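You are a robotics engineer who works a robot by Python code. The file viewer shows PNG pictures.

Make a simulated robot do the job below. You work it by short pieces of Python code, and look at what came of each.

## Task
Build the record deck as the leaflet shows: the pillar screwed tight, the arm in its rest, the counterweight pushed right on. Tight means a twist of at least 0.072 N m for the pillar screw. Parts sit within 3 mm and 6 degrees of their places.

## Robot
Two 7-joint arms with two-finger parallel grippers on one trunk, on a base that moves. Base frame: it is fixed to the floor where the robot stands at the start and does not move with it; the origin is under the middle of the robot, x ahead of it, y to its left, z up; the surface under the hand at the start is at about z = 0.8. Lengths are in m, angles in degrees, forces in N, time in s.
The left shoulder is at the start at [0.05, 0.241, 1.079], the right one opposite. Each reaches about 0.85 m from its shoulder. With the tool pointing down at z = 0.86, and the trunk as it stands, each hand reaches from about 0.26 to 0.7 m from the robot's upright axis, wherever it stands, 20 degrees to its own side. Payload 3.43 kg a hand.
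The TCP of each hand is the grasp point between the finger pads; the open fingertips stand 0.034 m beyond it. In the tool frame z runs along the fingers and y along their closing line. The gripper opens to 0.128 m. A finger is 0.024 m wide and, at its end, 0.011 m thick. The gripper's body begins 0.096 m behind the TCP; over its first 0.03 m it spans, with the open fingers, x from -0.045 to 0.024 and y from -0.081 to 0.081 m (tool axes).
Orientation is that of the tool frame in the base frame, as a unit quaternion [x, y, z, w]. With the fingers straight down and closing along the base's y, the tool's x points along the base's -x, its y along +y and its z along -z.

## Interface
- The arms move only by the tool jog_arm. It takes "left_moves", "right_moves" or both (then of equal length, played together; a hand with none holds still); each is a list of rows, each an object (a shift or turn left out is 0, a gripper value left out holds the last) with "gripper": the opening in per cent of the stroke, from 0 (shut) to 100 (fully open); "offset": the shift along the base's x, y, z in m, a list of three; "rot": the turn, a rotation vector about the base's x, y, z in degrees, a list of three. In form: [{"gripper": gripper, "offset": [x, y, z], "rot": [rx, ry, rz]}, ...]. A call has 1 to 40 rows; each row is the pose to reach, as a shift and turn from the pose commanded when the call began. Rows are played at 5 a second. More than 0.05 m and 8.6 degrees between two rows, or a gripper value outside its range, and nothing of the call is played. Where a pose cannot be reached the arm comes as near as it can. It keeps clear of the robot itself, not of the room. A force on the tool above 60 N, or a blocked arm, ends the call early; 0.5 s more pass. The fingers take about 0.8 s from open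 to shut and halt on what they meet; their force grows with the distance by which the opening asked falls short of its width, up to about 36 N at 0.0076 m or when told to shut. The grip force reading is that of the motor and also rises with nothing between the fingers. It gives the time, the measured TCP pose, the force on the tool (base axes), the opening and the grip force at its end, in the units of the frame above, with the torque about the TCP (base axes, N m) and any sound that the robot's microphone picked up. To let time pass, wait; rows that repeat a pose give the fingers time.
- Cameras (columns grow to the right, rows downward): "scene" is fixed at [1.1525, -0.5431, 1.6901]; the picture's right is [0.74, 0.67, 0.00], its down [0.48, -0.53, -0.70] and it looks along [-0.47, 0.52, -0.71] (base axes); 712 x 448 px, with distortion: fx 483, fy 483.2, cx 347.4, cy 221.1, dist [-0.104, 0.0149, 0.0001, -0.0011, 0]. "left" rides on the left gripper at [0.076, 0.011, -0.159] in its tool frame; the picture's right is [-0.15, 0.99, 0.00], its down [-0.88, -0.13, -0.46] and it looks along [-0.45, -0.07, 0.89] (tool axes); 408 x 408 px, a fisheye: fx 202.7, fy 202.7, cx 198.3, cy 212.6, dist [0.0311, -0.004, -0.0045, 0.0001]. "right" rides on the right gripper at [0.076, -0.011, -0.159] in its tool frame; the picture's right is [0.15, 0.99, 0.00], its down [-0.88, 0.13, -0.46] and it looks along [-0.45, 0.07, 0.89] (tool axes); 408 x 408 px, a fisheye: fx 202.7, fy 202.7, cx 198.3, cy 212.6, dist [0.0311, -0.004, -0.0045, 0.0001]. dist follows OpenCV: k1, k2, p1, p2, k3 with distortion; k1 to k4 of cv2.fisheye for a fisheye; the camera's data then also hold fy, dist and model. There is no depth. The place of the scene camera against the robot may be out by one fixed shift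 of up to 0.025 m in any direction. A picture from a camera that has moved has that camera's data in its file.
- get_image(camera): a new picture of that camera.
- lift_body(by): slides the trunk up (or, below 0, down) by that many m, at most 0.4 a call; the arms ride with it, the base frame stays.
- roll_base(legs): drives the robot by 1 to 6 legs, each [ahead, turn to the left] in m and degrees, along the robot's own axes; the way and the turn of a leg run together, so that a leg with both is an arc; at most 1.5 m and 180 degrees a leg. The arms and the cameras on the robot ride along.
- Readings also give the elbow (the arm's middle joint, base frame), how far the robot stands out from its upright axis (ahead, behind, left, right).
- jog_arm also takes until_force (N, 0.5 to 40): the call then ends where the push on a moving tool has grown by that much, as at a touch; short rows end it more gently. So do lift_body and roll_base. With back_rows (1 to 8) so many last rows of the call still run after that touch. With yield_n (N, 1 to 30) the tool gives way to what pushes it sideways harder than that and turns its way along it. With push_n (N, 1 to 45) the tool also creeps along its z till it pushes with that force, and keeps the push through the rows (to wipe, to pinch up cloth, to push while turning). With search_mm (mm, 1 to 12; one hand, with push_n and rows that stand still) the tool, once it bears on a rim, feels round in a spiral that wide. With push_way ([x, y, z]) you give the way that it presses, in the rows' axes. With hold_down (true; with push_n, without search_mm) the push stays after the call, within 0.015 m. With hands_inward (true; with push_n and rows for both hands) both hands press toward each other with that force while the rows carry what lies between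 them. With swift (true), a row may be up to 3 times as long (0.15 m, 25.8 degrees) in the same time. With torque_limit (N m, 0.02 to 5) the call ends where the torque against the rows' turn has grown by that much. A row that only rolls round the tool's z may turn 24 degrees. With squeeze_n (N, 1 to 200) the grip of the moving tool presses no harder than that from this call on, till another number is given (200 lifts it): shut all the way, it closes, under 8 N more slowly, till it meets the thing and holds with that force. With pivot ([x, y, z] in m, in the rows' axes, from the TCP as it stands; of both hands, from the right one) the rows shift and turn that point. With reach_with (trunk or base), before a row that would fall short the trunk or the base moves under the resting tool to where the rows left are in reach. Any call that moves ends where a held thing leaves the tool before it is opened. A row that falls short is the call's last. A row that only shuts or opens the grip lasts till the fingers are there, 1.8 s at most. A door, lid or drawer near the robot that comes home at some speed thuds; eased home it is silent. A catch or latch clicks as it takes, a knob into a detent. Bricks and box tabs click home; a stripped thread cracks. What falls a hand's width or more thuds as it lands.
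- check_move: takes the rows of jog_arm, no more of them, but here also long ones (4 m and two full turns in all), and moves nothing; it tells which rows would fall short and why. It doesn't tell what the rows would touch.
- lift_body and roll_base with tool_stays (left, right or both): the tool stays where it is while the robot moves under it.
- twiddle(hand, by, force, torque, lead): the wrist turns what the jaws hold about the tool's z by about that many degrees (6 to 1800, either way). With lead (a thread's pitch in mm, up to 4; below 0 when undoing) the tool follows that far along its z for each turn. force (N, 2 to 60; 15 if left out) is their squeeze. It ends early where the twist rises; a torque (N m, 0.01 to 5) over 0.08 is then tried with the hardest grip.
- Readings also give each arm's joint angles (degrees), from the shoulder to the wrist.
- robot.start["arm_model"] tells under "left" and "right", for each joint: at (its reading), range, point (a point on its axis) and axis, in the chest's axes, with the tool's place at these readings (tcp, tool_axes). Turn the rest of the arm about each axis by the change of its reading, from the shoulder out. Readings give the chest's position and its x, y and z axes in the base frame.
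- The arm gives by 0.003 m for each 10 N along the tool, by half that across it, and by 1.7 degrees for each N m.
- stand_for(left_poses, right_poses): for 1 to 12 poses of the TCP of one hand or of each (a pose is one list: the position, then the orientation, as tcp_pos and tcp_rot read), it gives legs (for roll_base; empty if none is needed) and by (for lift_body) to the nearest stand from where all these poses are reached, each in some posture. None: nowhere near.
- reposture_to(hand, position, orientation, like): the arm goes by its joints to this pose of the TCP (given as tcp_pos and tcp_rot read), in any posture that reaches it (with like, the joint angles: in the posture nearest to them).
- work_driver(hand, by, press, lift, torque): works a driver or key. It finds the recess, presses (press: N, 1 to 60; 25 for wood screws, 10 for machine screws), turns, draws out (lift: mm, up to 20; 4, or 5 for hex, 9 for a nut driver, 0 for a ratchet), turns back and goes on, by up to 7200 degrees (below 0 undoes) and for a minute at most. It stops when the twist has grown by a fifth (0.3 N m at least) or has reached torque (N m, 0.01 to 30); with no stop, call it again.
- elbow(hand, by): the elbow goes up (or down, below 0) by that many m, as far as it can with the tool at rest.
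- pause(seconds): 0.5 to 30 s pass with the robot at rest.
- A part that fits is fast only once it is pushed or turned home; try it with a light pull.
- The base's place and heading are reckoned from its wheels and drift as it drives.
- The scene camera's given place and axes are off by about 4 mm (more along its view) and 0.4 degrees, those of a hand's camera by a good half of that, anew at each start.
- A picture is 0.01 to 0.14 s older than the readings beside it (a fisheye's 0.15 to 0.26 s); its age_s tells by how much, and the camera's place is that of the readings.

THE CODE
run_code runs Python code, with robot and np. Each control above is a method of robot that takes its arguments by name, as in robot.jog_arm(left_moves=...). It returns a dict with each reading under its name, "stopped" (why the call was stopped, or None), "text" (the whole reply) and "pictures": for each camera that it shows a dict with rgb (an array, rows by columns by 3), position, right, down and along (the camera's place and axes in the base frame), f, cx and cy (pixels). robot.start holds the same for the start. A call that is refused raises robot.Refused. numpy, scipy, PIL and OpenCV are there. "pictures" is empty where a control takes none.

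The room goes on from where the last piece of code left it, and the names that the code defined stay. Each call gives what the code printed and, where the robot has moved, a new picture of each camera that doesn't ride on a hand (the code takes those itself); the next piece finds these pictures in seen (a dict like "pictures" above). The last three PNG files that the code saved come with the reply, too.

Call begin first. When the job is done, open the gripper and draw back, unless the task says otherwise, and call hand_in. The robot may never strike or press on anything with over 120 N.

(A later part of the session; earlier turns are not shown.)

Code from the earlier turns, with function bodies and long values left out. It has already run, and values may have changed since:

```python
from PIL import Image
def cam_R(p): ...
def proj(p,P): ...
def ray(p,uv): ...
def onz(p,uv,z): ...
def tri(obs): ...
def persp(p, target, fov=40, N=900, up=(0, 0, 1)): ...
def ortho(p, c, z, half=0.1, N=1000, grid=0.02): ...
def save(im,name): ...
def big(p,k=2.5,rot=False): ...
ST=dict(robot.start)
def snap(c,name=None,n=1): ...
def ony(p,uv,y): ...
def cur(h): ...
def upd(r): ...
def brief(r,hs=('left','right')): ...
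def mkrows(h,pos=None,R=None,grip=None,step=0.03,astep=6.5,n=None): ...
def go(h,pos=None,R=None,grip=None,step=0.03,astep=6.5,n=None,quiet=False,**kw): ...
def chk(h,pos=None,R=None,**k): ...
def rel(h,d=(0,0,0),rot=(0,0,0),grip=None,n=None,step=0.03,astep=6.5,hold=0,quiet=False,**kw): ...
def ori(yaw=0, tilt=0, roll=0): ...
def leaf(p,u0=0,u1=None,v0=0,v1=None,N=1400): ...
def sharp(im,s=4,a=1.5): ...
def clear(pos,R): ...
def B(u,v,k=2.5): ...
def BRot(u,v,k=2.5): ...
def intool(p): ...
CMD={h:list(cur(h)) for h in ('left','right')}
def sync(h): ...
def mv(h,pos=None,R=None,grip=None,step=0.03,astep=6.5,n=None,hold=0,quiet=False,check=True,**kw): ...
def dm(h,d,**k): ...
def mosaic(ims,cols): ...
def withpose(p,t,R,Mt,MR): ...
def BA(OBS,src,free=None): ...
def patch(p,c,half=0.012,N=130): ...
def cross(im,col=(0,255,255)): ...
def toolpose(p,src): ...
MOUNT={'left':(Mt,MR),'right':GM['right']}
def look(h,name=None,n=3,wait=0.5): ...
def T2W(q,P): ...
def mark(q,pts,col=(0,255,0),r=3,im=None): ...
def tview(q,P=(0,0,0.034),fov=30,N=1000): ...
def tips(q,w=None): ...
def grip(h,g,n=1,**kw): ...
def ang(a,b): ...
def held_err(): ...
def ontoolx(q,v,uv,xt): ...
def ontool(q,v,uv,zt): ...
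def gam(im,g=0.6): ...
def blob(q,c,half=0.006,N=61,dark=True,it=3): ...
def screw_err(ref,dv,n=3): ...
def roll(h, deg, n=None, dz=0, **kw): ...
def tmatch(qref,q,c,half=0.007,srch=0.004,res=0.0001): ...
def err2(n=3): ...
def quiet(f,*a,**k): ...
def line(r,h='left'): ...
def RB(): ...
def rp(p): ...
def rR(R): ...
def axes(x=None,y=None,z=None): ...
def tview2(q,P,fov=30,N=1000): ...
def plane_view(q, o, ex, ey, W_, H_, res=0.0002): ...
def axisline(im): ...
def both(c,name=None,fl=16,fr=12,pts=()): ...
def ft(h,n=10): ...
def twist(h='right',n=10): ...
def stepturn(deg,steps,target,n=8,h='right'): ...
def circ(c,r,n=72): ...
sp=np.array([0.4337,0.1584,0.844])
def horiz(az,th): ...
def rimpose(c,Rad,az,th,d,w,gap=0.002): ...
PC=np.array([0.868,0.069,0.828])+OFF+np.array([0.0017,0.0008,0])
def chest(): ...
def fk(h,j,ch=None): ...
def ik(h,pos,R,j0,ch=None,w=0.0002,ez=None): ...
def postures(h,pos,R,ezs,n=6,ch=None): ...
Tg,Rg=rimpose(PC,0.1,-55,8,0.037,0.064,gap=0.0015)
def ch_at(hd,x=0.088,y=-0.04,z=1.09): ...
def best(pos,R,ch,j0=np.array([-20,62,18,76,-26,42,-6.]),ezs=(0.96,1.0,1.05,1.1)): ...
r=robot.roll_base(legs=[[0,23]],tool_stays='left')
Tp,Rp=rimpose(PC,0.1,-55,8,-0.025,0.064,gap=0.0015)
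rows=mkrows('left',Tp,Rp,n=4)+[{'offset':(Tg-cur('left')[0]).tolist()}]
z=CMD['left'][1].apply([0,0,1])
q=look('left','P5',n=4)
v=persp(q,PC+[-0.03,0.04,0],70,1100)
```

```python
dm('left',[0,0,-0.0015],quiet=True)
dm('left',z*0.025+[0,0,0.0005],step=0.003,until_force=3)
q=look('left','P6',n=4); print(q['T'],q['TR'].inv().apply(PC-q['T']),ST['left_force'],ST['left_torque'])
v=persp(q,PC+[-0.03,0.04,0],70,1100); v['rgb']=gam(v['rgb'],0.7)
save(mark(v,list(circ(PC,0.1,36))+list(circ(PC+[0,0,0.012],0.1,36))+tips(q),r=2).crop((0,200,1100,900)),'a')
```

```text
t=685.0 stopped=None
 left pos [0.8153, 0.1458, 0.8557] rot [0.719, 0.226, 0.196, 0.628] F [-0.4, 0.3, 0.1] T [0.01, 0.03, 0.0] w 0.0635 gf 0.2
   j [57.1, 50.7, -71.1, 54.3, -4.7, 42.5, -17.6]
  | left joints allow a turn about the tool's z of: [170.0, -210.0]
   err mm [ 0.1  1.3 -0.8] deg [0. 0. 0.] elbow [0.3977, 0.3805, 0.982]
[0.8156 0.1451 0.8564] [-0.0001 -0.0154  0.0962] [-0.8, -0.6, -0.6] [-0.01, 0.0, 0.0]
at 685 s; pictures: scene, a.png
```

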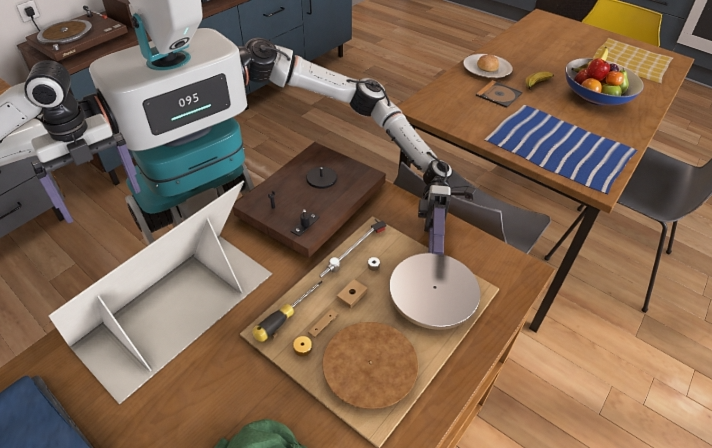

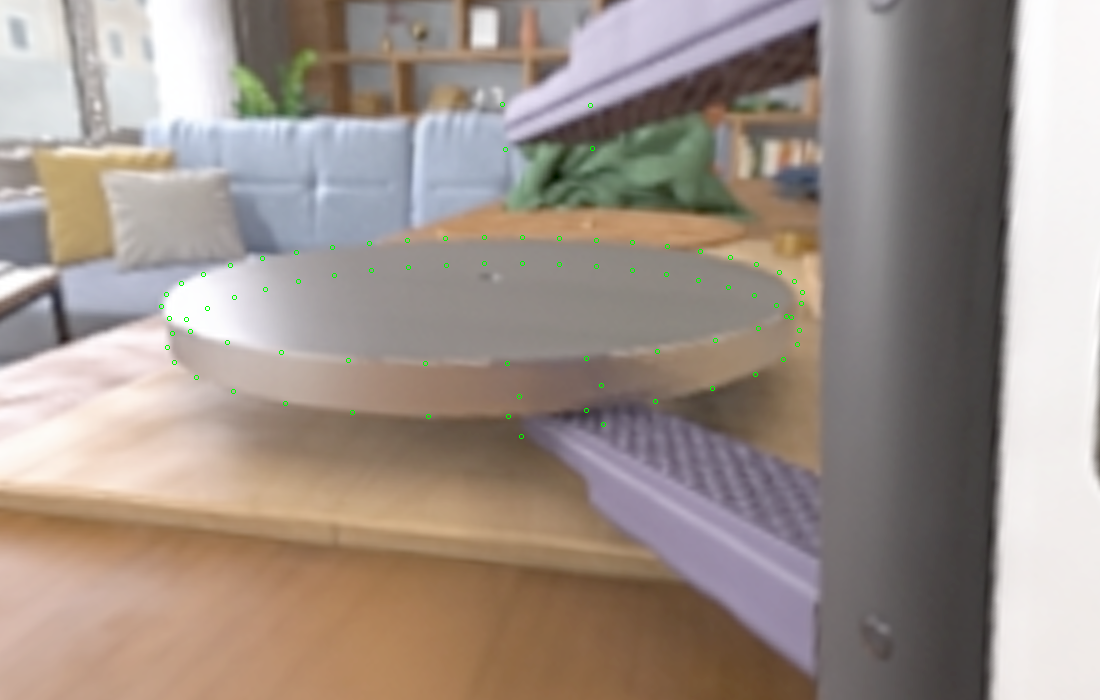

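```python
rows=[{'gripper':g} for g in np.linspace(47,14,10)]
r=robot.jog_arm(left_moves=rows,squeeze_n=200); upd(r); brief(r,('left',))
print(ft('left',4))
rows=[{'gripper':g} for g in (10,6,2,0,0)]
r=robot.jog_arm(left_moves=rows); upd(r); brief(r,('left',))
print(ft('left',4))
q=look('left','P7',n=4)
v=persp(q,PC+[-0.03,0.04,0.01],70,1100); v['rgb']=gam(v['rgb'],0.7)
save(mark(v,tips(q),r=2).crop((0,200,1100,900)),'a')
```

```text
t=687.9 stopped=None
 left pos [0.8141, 0.1455, 0.8552] rot [0.72, 0.228, 0.195, 0.626] F [-0.6, 0.8, -2.9] T [-0.02, 0.02, -0.01] w 0.0184 gf 2.3
   j [57.2, 50.9, -71.3, 54.5, -4.8, 42.4, -17.2]
  | left joints allow a turn about the tool's z of: [170.0, -210.0]
(array([ 0.125,  0.5  , -3.725]), array([ 0.005 , -0.0075, -0.01  ]), array([0.0056, 0.0054, 0.0137]))
t=692.9 stopped=None
 left pos [0.8142, 0.1452, 0.8555] rot [0.725, 0.229, 0.195, 0.619] F [-0.2, 1.2, -2.1] T [0.43, 0.33, 0.12] w 0.0128 gf 36.2
   j [57.8, 51.5, -72.1, 55.7, -5.7, 41.2, -16.3]
  | left joints allow a turn about the tool's z of: [170.0, -210.0]
(array([ 1.05 ,  0.85 , -2.275]), array([0.455 , 0.3325, 0.1025]), array([0.0083, 0.0082, 0.0054]))
at 695 s; pictures: scene, a.png
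```

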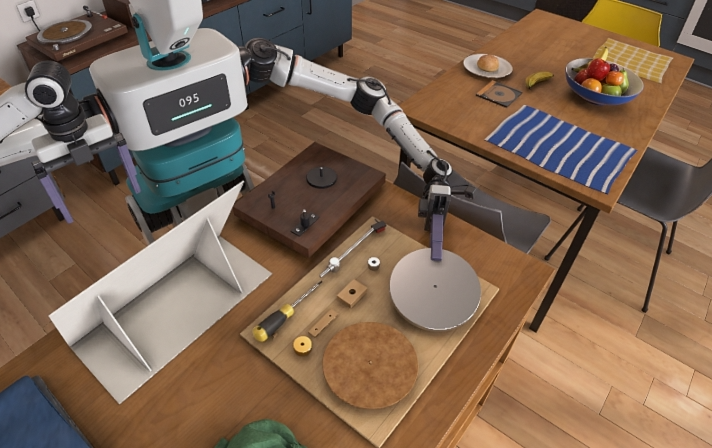

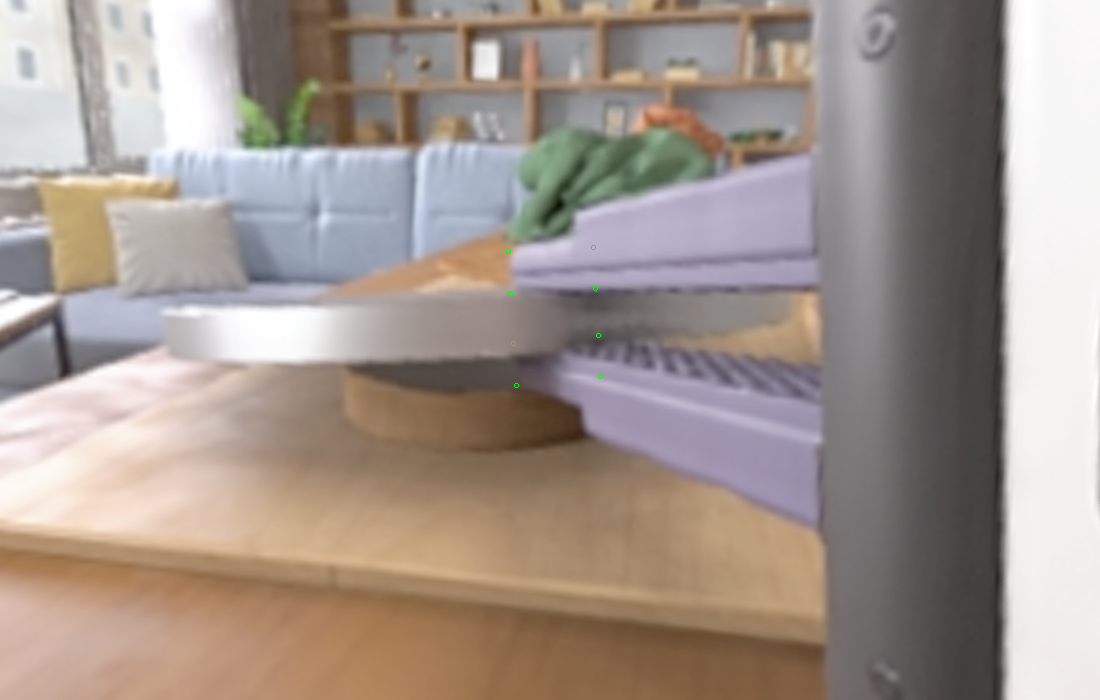

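```python
dm('left',[0,0,0.015],step=0.003)
print(ft('left',4))
q=look('left','P8',n=4)
def edge_view(q,N=1200,fov=60):
    v=persp(q,T2W(q,[0,0,0.09]),fov,N,up=q['TR'].apply([0,1,0])); v['rgb']=gam(v['rgb'],0.8); return v
def tcirc(q,c,r,n=48):
    t=np.linspace(0,2*np.pi,n,endpoint=False); return [T2W(q,np.array(c)+[r*np.cos(a_),0,r*np.sin(a_)]) for a_ in t]
v=edge_view(q); save(mark(v,tcirc(q,[0,0.006,0.098],0.1)+tcirc(q,[0,-0.006,0.098],0.1),r=1).crop((0,400,1200,850)),'a')
```

```text
t=697.8 stopped=None
 left pos [0.8143, 0.1455, 0.8711] rot [0.719, 0.228, 0.197, 0.626] F [0.5, -0.3, -11.4] T [0.88, 0.61, -0.02] w 0.0128 gf 35.9
   j [58.3, 52.9, -71.5, 57.9, -5.6, 40.6, -15.3]
  | left joints allow a turn about the tool's z of: [180.0, -210.0]
   err mm [-0.9  1.  -0.4] deg [0.15 0.11 0.28] elbow [0.396, 0.3894, 0.9923]
(array([ -0.35 ,   0.05 , -10.125]), array([0.855 , 0.59  , 0.0125]), array([0.013 , 0.0061, 0.0041]))
at 700 s; pictures: scene, a.png
```

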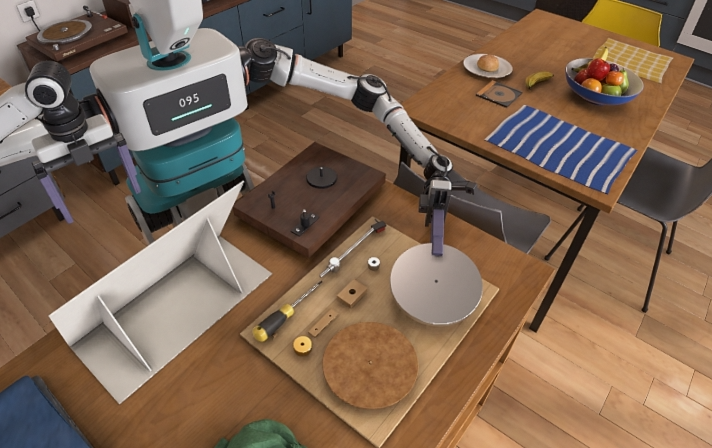

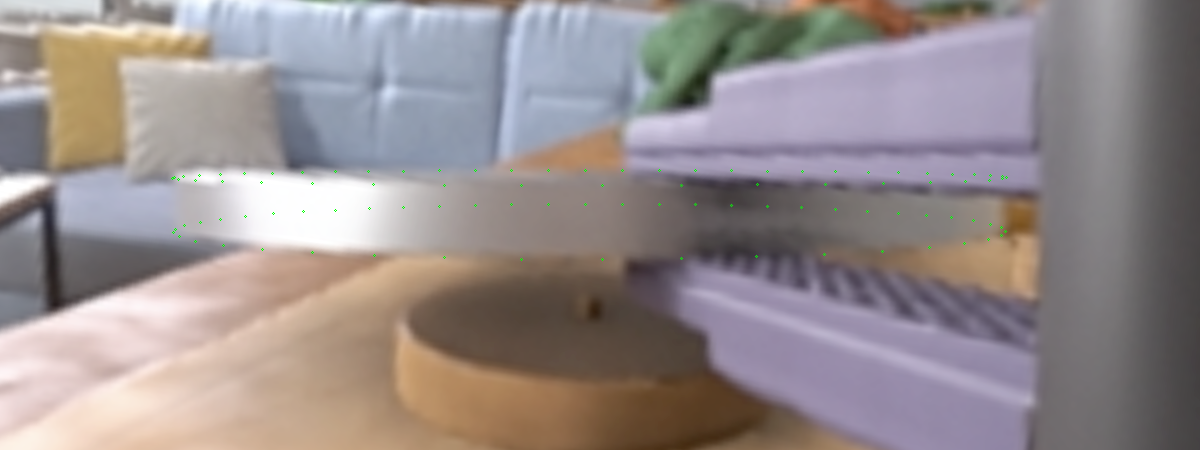

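```python
mv('left',CMD['left'][0]+[0,0,0.075],horiz(-55,0),step=0.01,astep=1.5,quiet=True)
mv('left',[0.62,0.25,0.945],horiz(-72,0),step=0.015,astep=2)
r=robot.roll_base(legs=[[0,12]],tool_stays='left'); upd(r); brief(r); sync('left'); sync('right'); print(r['robot x, y, heading'],r['left_elbow'])
q=look('left','P9',n=4)
v=edge_view(q); save(mark(v,tcirc(q,[0,0.006,0.098],0.1)+tcirc(q,[0,-0.006,0.098],0.1),r=1).crop((0,400,1200,850)),'a')
```

```text
t=706.0 stopped=None
 left pos [0.6192, 0.2524, 0.9449] rot [0.702, 0.11, 0.117, 0.694] F [0.3, -0.6, -10.7] T [1.02, 0.39, 0.02] w 0.0128 gf 36.5
   j [44.4, 86.4, -68.0, 82.9, 10.4, 67.2, -26.3]
  | left joints allow a turn about the tool's z of: [140.0, -200.0]
   err mm [-0.8  2.4 -0.1] deg [ 0.73 -0.46  0.47] elbow [0.2673, 0.4828, 1.0689]
t=708.5 stopped=None
 left pos [0.6208, 0.2469, 0.9466] rot [0.701, 0.111, 0.11, 0.695] F [0.0, 0.1, -11.2] T [1.02, 0.33, -0.01] w 0.0128 gf 36.1
   j [56.1, 65.1, -67.2, 72.9, -6.2, 67.3, -13.1]
 right pos [0.3958, -0.3008, 1.0807] rot [-0.017, 1.0, 0.001, -0.003] F [-0.1, 0.3, 0.7] T [0.0, 0.0, -0.01] w 0.1279 gf 0.1
   j [121.0, 62.4, -77.5, 119.6, -54.4, 115.4, -113.7]
[0.0864, -0.04, 0.8] [0.2545, 0.4778, 1.0163]
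at 709 s; pictures: scene, a.png
```

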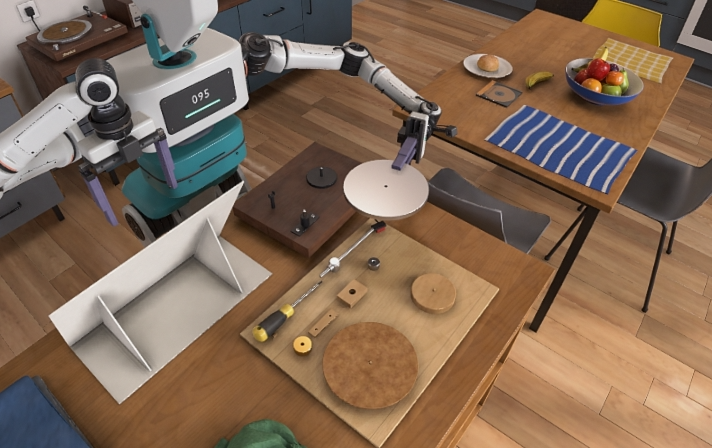

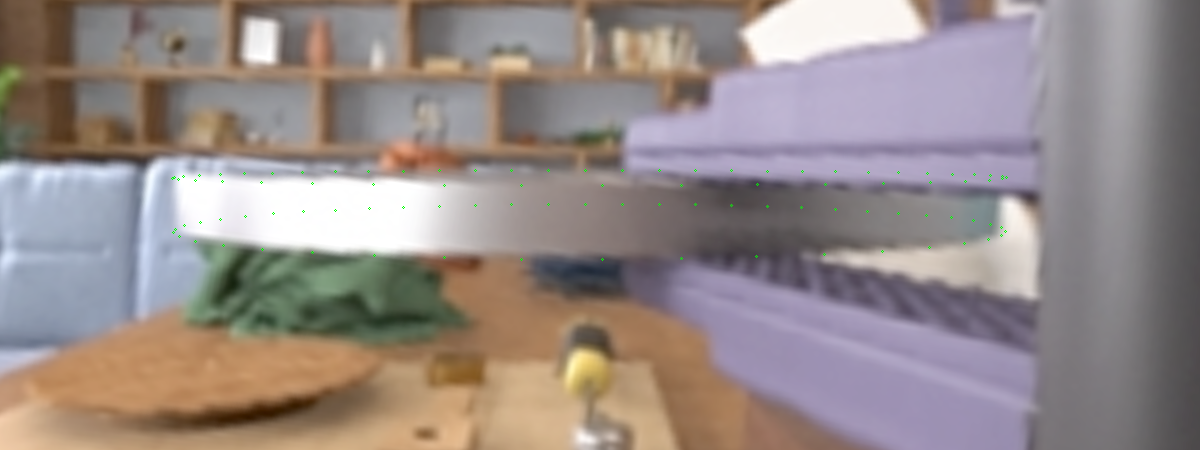

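```python
mv('right',[0.40,-0.10,1.10],ori(-30,0),grip=10,quiet=True)
Rr2=ori(-90,0); Tr2=np.array([0.4337,0.1584,0])-Rr2.apply(MOUNT['right'][0]); Tr2[2]=0.975; print(Tr2)
mv('right',[0.42,0.02,1.05],ori(-70,0),quiet=True)
mv('right',Tr2,Rr2)
qr=look('right','P10r',n=6); print(qr['position'])
save(gam(ortho(qr,[0.4337,0.1584],0.881,0.06,900,0.01)),'a')
save(big(qr,2,rot=True),'b')
```

```text
[0.4445 0.0815 0.975 ]
t=714.5 stopped=None
 right pos [0.4439, 0.0805, 0.9727] rot [0.708, 0.706, -0.001, 0.003] F [-0.8, -0.3, 0.2] T [0.02, 0.0, 0.01] w 0.013 gf 0.0
   j [127.5, -9.1, -107.0, 82.4, -49.1, 76.3, -8.3]
  | right joints allow a turn about the tool's z of: [70.0, -170.0]
   err mm [-0.6 -1.  -2.3] deg [-0.32 -0.16 -0.16] elbow [0.3878, -0.2049, 1.2713]
[0.4328 0.1585 1.1335]
at 715 s; pictures: scene, a.png, b.png
```

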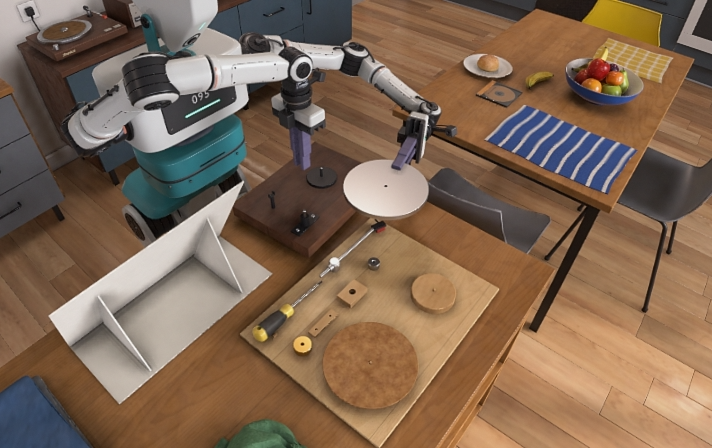

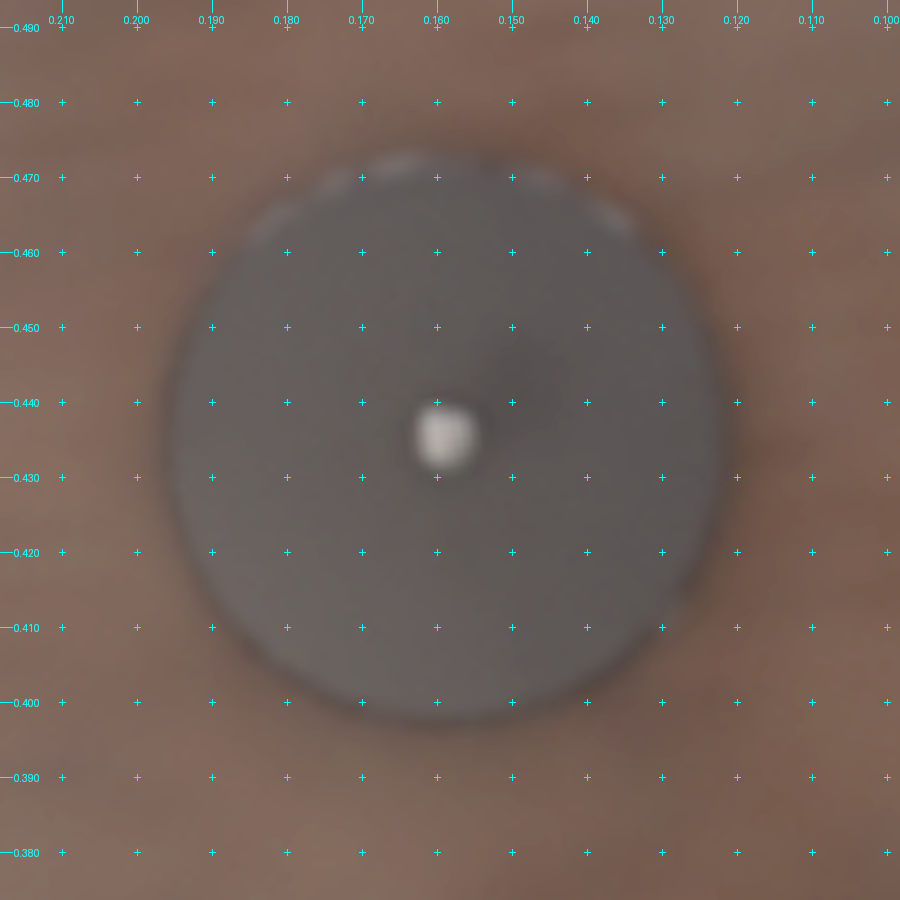

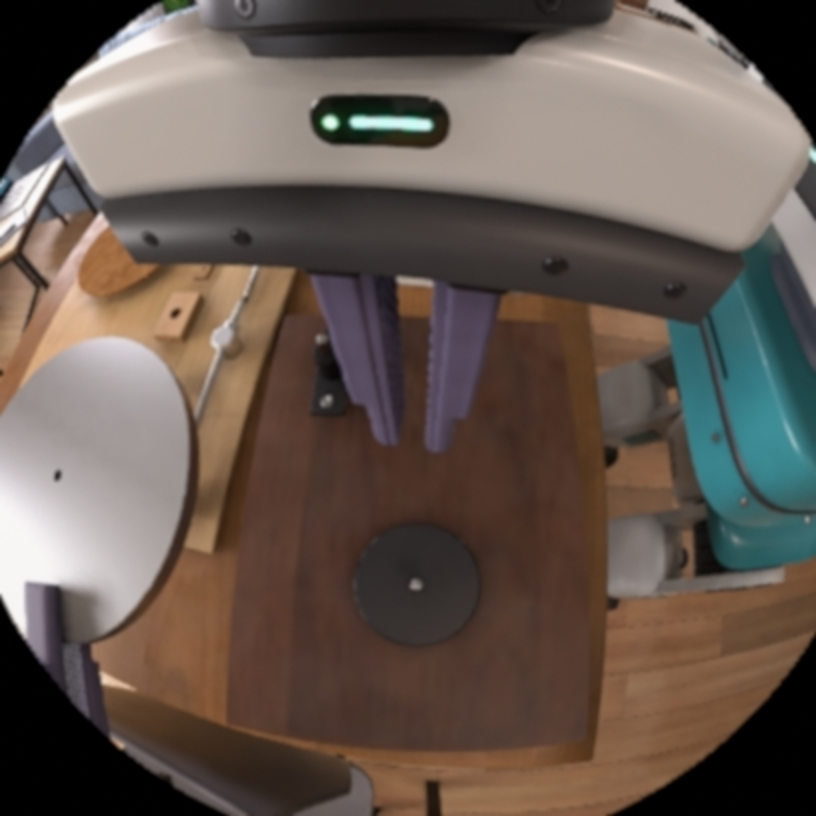

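```python
SP=blob(qr,[0.4353,0.1588,0.881],half=0.009,dark=False); print(SP); qrefR=qr
dm('right',[0,0,0.05],quiet=True)
Rq=horiz(-75,-0.3); cT=np.array([0,0,0.099])
mv('left',np.array([0.434,0.158,0.94])-Rq.apply(cT),Rq,step=0.015,astep=2)
mv('left',np.array([0.434,0.158,0.897])-Rq.apply(cT),Rq,step=0.008,until_force=4)
dm('right',[0,0,-0.05],quiet=True)
qr=look('right','P11r',n=6); q=look('left','P11l',n=3,wait=0)
LMR=[np.array([0.5236,0.0366,0.851]),np.array([0.546,0.289,0.844]),np.array([0.303,0.262,0.844])]
print([tmatch(qrefR,qr,c,half=0.012,srch=0.005,res=0.0002) for c in LMR])
save(mosaic([gam(ortho(qr,SP,0.903,0.14,800,0.02)),ortho(qr,SP,0.897,0.02,800,0.005)],2),'a')
v=edge_view(q); save(mark(v,tcirc(q,[0,0.006,0.099],0.1)+tcirc(q,[0,-0.006,0.099],0.1)+[sp+[0,0,0.038]],r=1).crop((0,400,1200,850)),'b')
```

```text
[0.4357 0.1594 0.881 ]
t=719.8 stopped=None
 left pos [0.4095, 0.2534, 0.9371] rot [0.7, 0.091, 0.093, 0.703] F [-0.6, -0.4, -10.2] T [1.07, 0.27, -0.01] w 0.0128 gf 36.1
   j [33.7, 99.9, -71.4, 109.6, 12.6, 69.3, -41.3]
  | left joints allow a turn about the tool's z of: [130.0, -220.0]
   err mm [ 1.1 -0.2 -2.4] deg [ 0.07 -0.11 -0.06] elbow [0.1109, 0.5108, 1.1236]
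t=722.0 stopped=None
 left pos [0.4083, 0.2562, 0.8943] rot [0.699, 0.091, 0.093, 0.703] F [-0.5, 0.3, -11.6] T [1.04, 0.25, 0.05] w 0.0128 gf 36.2
   j [31.2, 94.7, -74.2, 104.8, 11.5, 70.0, -46.2]
  | left joints allow a turn about the tool's z of: [120.0, -220.0]
   err mm [-0.1  2.6 -2.2] deg [-0.01 -0.13 -0.05] elbow [0.1285, 0.515, 1.0967]
[(array([0.0016, 0.0002, 0.    ]), 0.9856685400009155), (array([0.0014, 0.0002, 0.    ]), 0.9940226674079895), (array([-0.0016,  0.005 ,  0.    ]), 0.3859350085258484)]
at 723 s; pictures: scene, a.png, b.png
```

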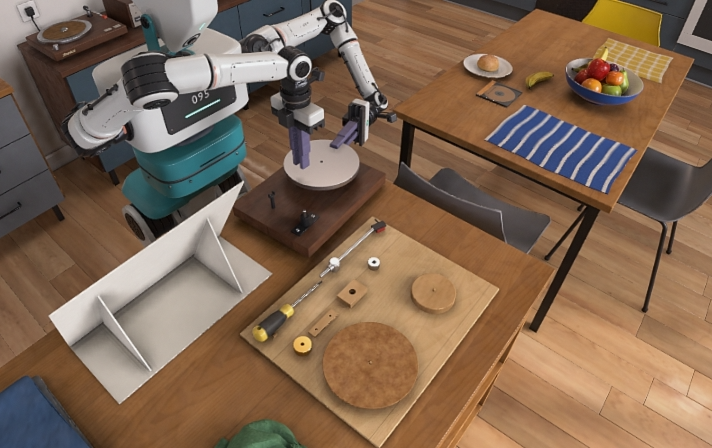

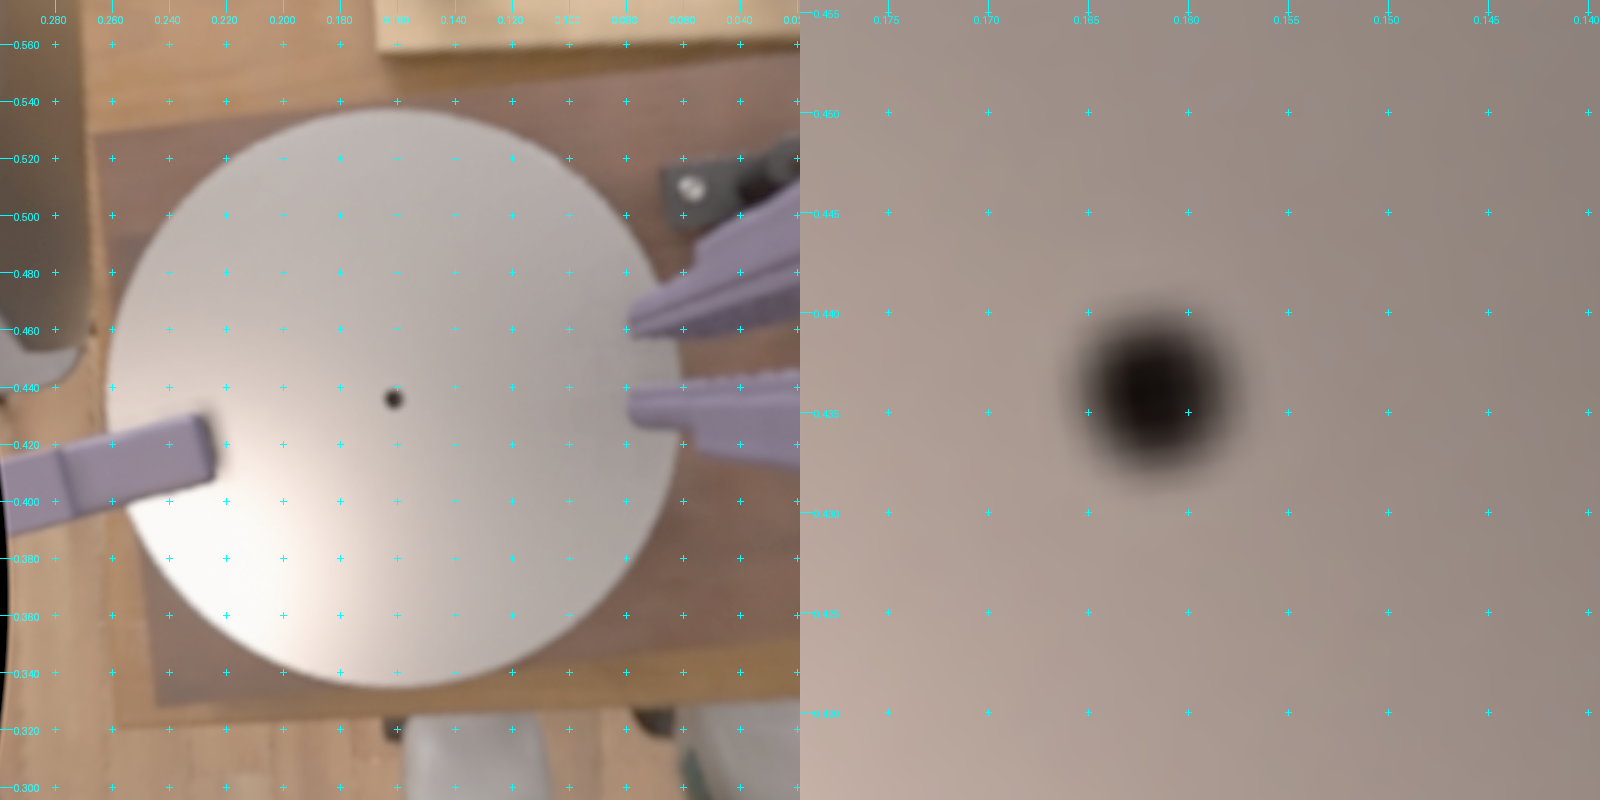

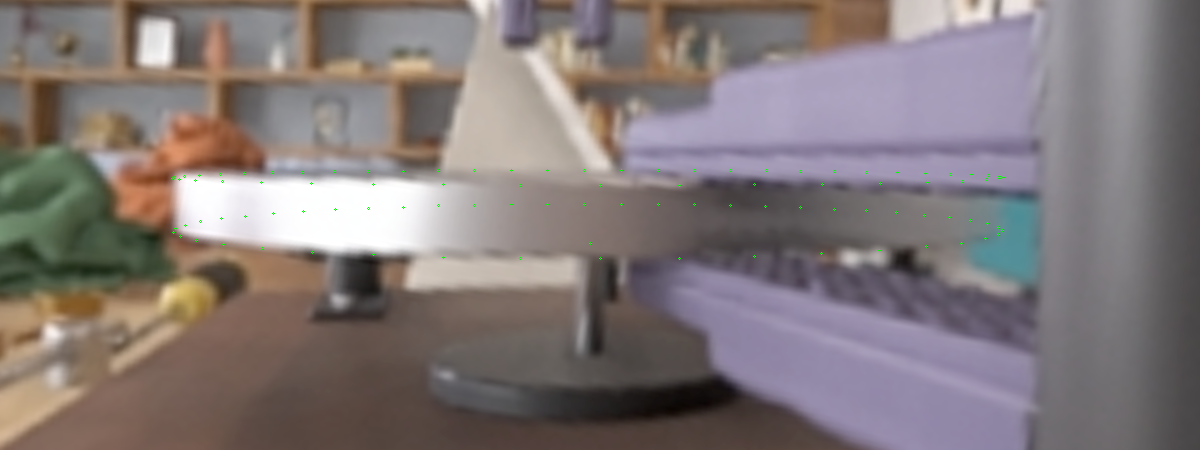

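```python
def disc_err(z,n=3,dark=True,verbose=True):
    qr=look('right',n=n); ds=[tmatch(qrefR,qr,c,half=0.012,srch=0.005,res=0.0001) for c in LMR[:2]]
    d=np.mean([x for x,s in ds],0); h_=blob(qr,[SP[0]+d[0],SP[1]+d[1],z],half=0.009,dark=dark)
    e=SP+d-h_; e[2]=0
    if verbose: print('err mm',(e*1000).round(1),[(np.round(x[:2]*1000,1),round(s,2)) for x,s in ds],ST['left_tcp_pos'],ST['left_force'])
    return e,qr
for i in range(6):
    e,qr=disc_err(0.897)
    if np.linalg.norm(e)<0.0004: break
    dm('left',0.8*e+[0,0,-0.001 if i<2 else 0],quiet=True)
r=dm('left',[0,0,-0.018],step=0.001,until_force=3)
e,qr=disc_err(0.885); q=look('left',n=3,wait=0); print(q['T'],ST['left_torque'])
v=edge_view(q); save(mosaic([Image.fromarray(v['rgb']).crop((0,400,1200,850)),ortho(qr,SP,0.885,0.02,450,0.005)],1),'a')
```

```text
err mm [ 1.  -2.1  0. ] [(array([1.3, 0.1]), 0.98), (array([ 1.3, -0.1]), 0.99)] [0.4084, 0.2563, 0.8945] [-0.2, 0.8, -10.4]
err mm [-0.9 -0.3  0. ] [(array([1.4, 0.1]), 0.99), (array([ 1.2, -0. ]), 0.99)] [0.4112, 0.2544, 0.8926] [0.1, 0.1, -11.2]
err mm [-0.2 -0.2  0. ] [(array([1.5, 0.2]), 0.98), (array([ 1.3, -0. ]), 0.99)] [0.4099, 0.2535, 0.8906] [0.4, -0.2, -10.9]
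t=728.1 stopped=stopped in row 8 (left hand): the force on the tool changed by as much as was asked; the commanded pose now lies on the row's line, as far along as the tool got
 left pos [0.4096, 0.2531, 0.8837] rot [0.7, 0.09, 0.092, 0.702] F [-1.2, -1.6, -10.7] T [1.07, 0.32, -0.17] w 0.0128 gf 36.2
   j [30.8, 93.2, -74.5, 103.8, 11.0, 69.7, -46.9]
  | left joints allow a turn about the tool's z of: [120.0, -220.0]
  | stopped in row 8 (left hand): the force on the tool changed by as much as was asked; the commanded pose now lies on the row's line, as far along as the tool got
   err mm [0. 0. 0.] deg [0. 0. 0.] elbow [0.1321, 0.511, 1.0923]
err mm [0.7 0.3 0. ] [(array([ 1.5, -0. ]), 0.98), (array([ 1.2, -0. ]), 0.99)] [0.4099, 0.253, 0.8842] [-1.7, -0.8, -11.9]
[0.4099 0.2536 0.8846] [1.1, 0.27, -0.19]
at 729 s; pictures: scene, a.png
```

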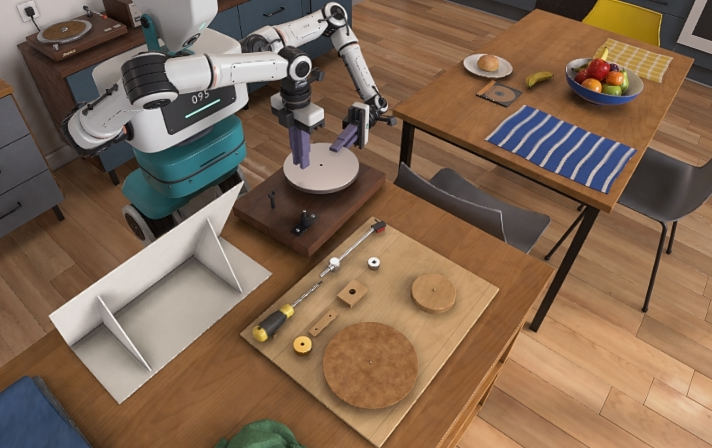

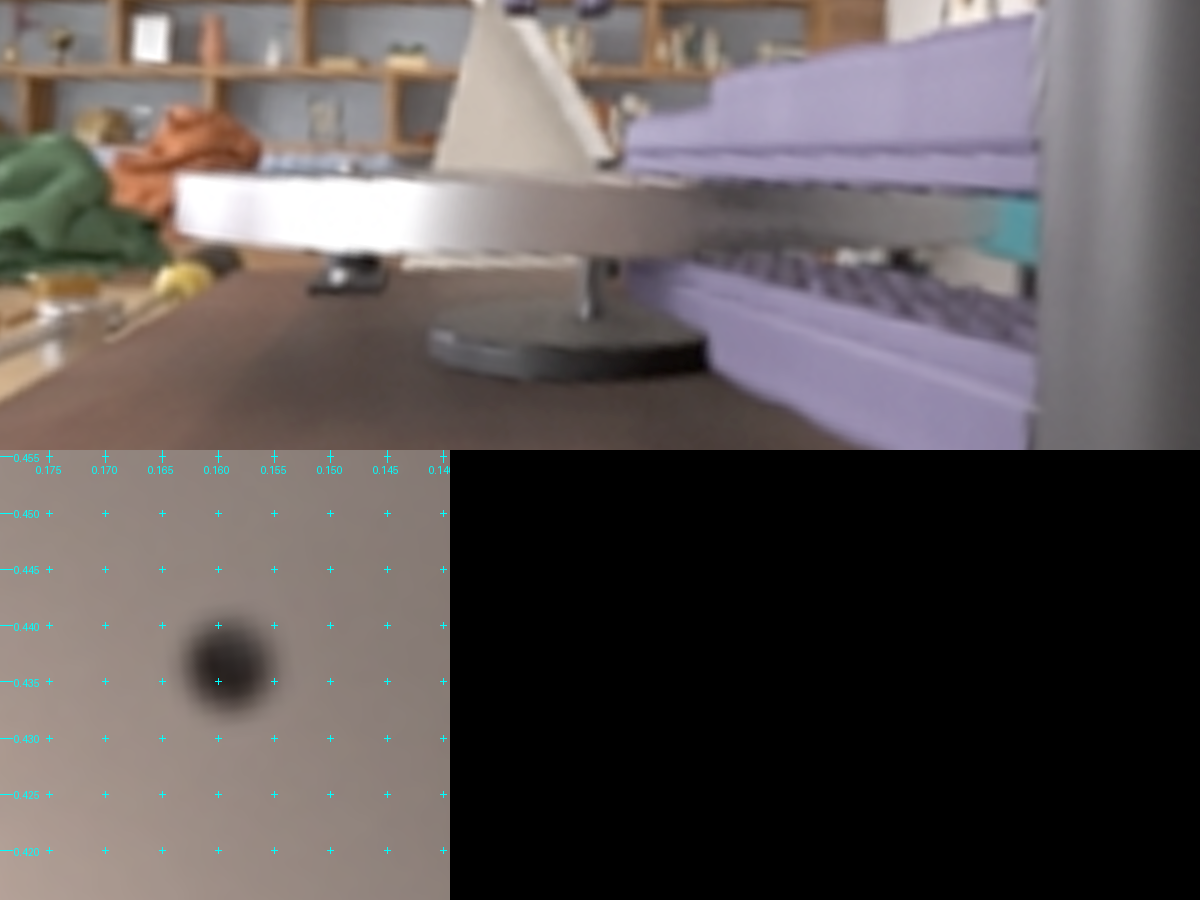

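```python
dm('left',[-0.0005,-0.0002,0],quiet=True)
r=dm('left',[0,0,-0.013],step=0.001,until_force=5)
F,Tq_,_=ft('left',3); print(F,Tq_)
e,qr=disc_err(0.875); q=look('left',n=3,wait=0); print(q['T'])
v=edge_view(q); save(mosaic([Image.fromarray(v['rgb']).crop((0,400,1200,850)),ortho(qr,SP,0.88,0.02,450,0.005)],1),'a')
```

```text
t=730.8 stopped=stopped in row 7 (left hand): the force on the tool changed by as much as was asked; the commanded pose now lies on the row's line, as far along as the tool got
 left pos [0.409, 0.2529, 0.8773] rot [0.7, 0.089, 0.092, 0.702] F [-0.9, -0.1, -11.0] T [1.07, 0.27, -0.02] w 0.0128 gf 36.1
   j [30.3, 92.4, -74.8, 103.0, 11.0, 69.9, -47.6]
  | left joints allow a turn about the tool's z of: [120.0, -220.0]
  | stopped in row 7 (left hand): the force on the tool changed by as much as was asked; the commanded pose now lies on the row's line, as far along as the tool got
   err mm [0. 0. 0.] deg [0. 0. 0.] elbow [0.1349, 0.5142, 1.0881]
[ -0.3333  -0.7333 -11.5   ] [ 1.0667  0.3    -0.0833]
err mm [0.1 0.6 0. ] [(array([1.5, 0.1]), 0.99), (array([ 1.2, -0. ]), 0.99)] [0.409, 0.2529, 0.8774] [-0.4, -1.0, -10.4]
[0.4086 0.2529 0.8775]
at 733 s; pictures: scene, a.png
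```

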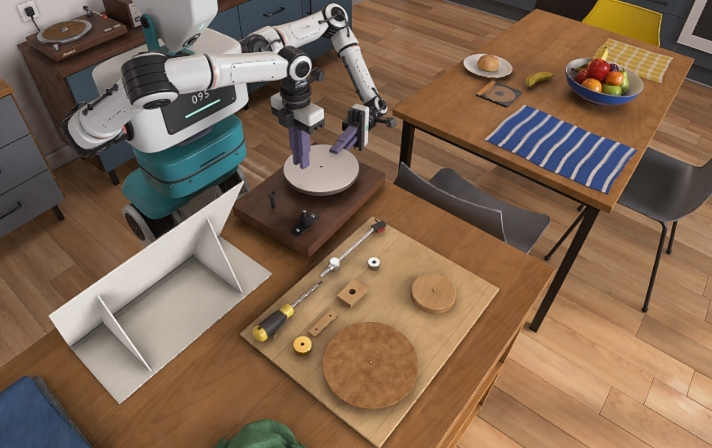

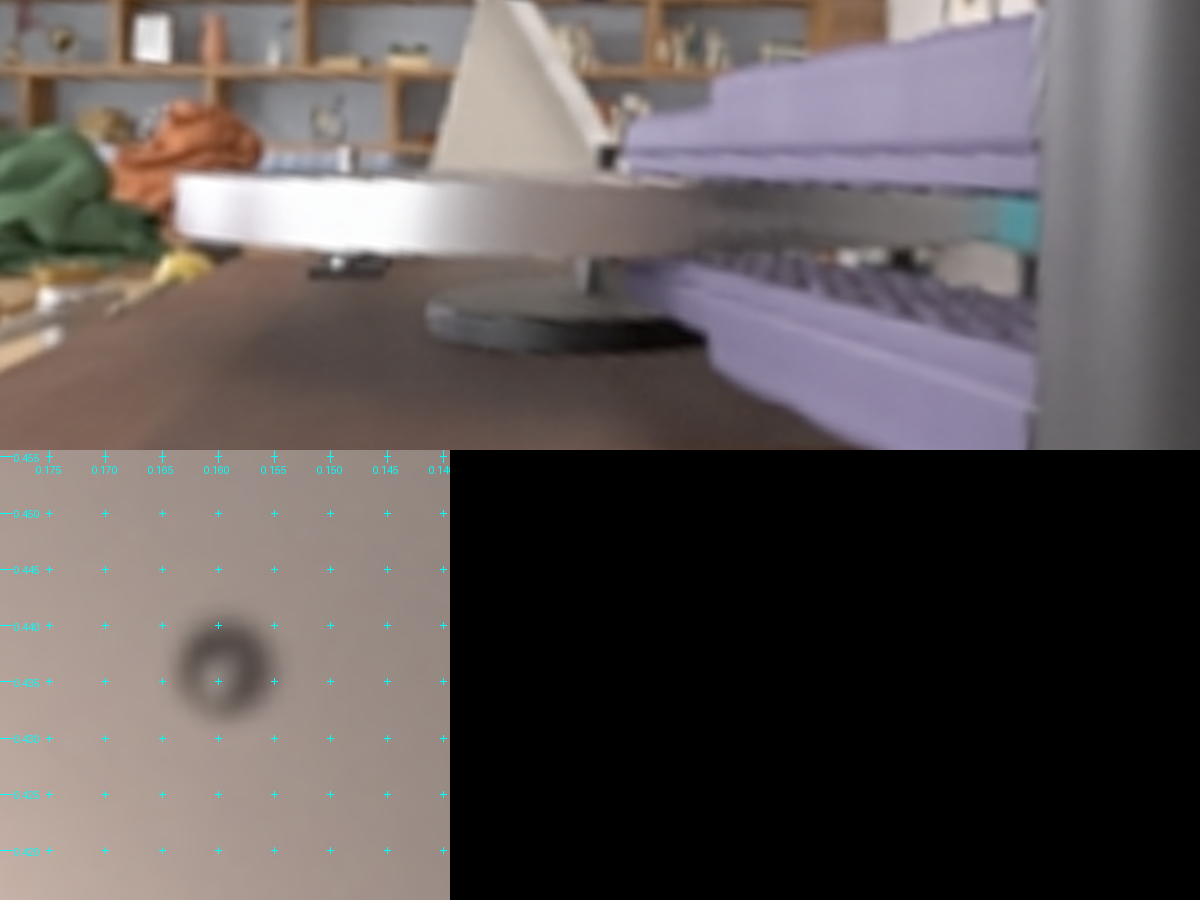

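```python
dm('left',[-0.0002,-0.0002,0],quiet=True)
r=dm('left',[0,0,-0.0075],step=0.001,until_force=8)
F,Tq_,_=ft('left',3); print(F,Tq_)
qr=look('right',n=3); q=look('left',n=3,wait=0); print(q['T'])
v=edge_view(q); save(mosaic([Image.fromarray(v['rgb']).crop((0,400,1200,850)),ortho(qr,SP+[-0.02,0.07,0],0.844,0.09,450,0.02)],1),'a')
```

```text
t=735.0 stopped=None
 left pos [0.4085, 0.2529, 0.8714] rot [0.7, 0.089, 0.093, 0.703] F [0.2, 0.4, -10.6] T [1.07, 0.27, 0.02] w 0.0128 gf 35.7
   j [29.9, 91.5, -75.2, 102.3, 11.1, 69.9, -48.6]
  | left joints allow a turn about the tool's z of: [120.0, -220.0]
   err mm [-0.3  0.2  1.6] deg [-0.07 -0.09  0.07] elbow [0.137, 0.5119, 1.0825]
[ -0.6667  -0.5667 -11.1333] [1.03   0.2667 0.0167]
[0.408  0.2527 0.8711]
at 737 s; pictures: scene, a.png
```

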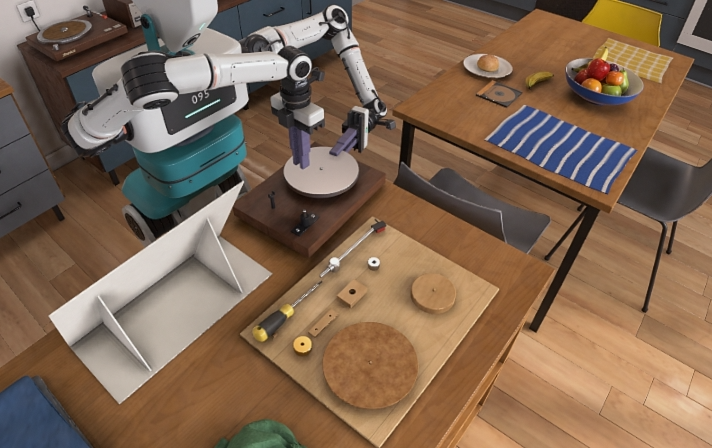

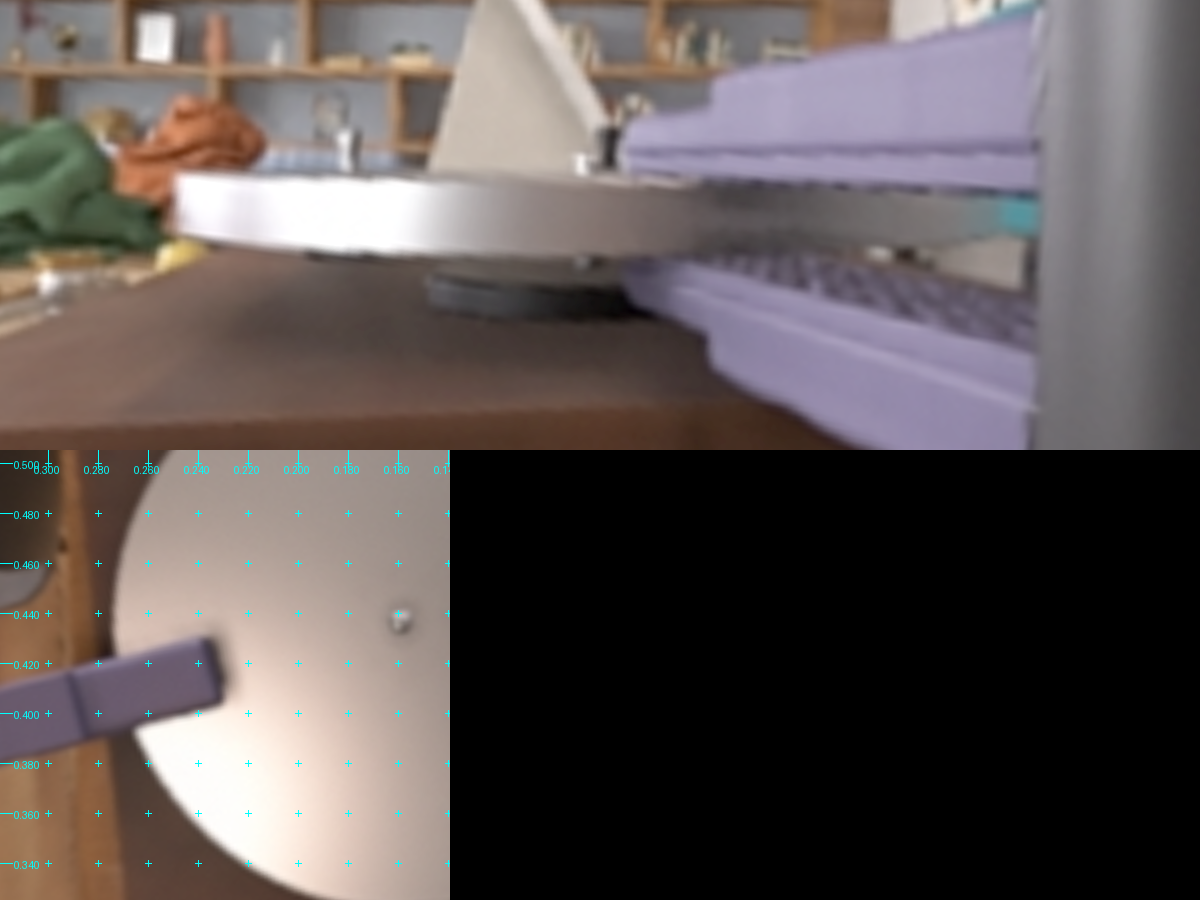

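```python
def line(r,h='left'): print(r['stopped'],r[h+'_tcp_pos'],r[h+'_force'],r[h+'_torque'],r[h+'_grip_width'],[l for l in r['text'].split('\n') if not l.startswith(('left','right','time','trunk','robot','stands','chest','stopped'))])
r=robot.jog_arm(left_moves=[{'gripper':g} for g in (4,7,10,13.5,13.5)]); upd(r); line(r)
print(ft('left',3))
z=CMD['left'][1].apply([0,0,1])
line(quiet(dm,'left',-z*0.018,step=0.002,until_force=9))
print(ft('left',3))
q=look('left',n=3,wait=0); print(q['T'])
v=edge_view(q); save(Image.fromarray(v['rgb']).crop((0,400,1200,850)),'a')
```

```text
None [0.4088, 0.2528, 0.8725] [-1.6, -0.4, -7.3] [0.31, 0.17, 0.03] 0.0209 []
(array([-0.9333, -0.9   , -9.1333]), array([ 0.3333,  0.1333, -0.0233]), array([0.0054, 0.0054, 0.0109]))
None [0.4039, 0.2692, 0.8732] [0.7, -1.6, -5.3] [0.17, 0.08, -0.02] 0.0177 []
(array([ 0.3667, -1.3333, -4.2333]), array([ 0.1167,  0.0367, -0.0033]), array([0.0109, 0.0072, 0.0072]))
[0.4035 0.2692 0.8721]
at 744 s; pictures: scene, a.png
```

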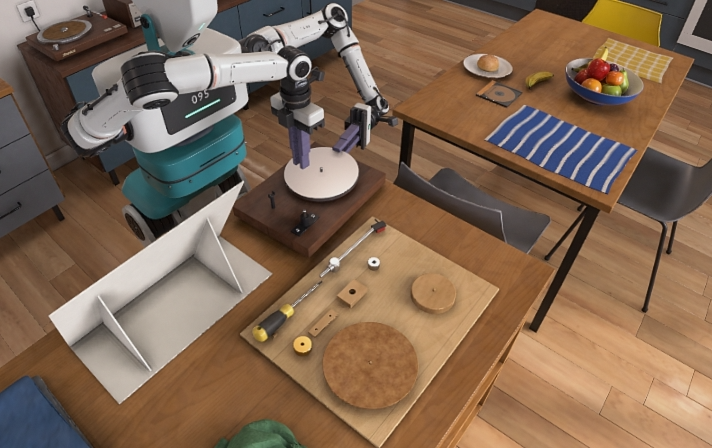

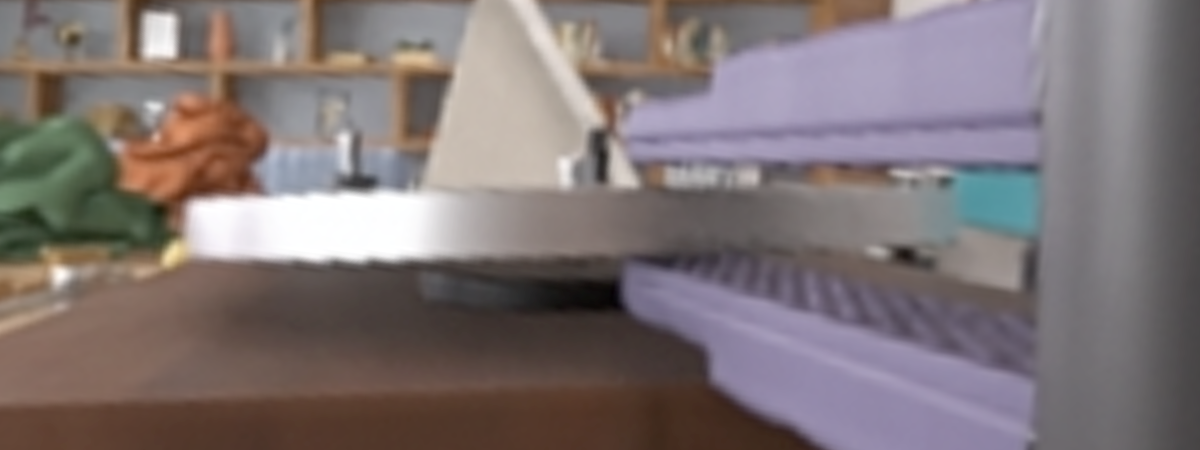

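```python
line(quiet(dm,'left',[0,0,-0.0062],step=0.001,until_force=6))
print(ft('left',3))
line(quiet(dm,'left',-z*0.03,step=0.0015))
line(robot.pause(seconds=1))
line(quiet(dm,'left',-z*0.02+[0,0,0.004],step=0.005))
q=look('left','P12',n=4); print(q['T'])
v=persp(q,sp+[0,0,0.012],50,1200); v['rgb']=gam(v['rgb'],0.8)
save(mark(v,list(circ(sp+[0,0,0.006],0.1,36))+list(circ(sp+[0,0,0.018],0.1,36))+[sp+[0,0,0.038]],r=1).crop((0,400,1200,850)),'a')
```

```text
None [0.4025, 0.2702, 0.8666] [-0.6, 0.3, -4.0] [0.12, 0.08, 0.03] 0.0174 []
(array([-0.2333,  0.8333, -3.2   ]), array([0.11  , 0.0933, 0.0067]), array([0.0125, 0.0166, 0.0072]))
None [0.3955, 0.2987, 0.8638] [0.2, 0.1, 0.0] [-0.01, 0.0, -0.02] 0.0172 []
None [0.3954, 0.2985, 0.8638] [-0.8, 0.3, 0.2] [0.01, 0.03, 0.0] 0.0169 []
None [0.3911, 0.3189, 0.8686] [0.5, -0.4, 0.2] [-0.02, 0.0, -0.02] 0.0169 []
[0.3912 0.3183 0.8678]
at 756 s; pictures: scene, a.png
```

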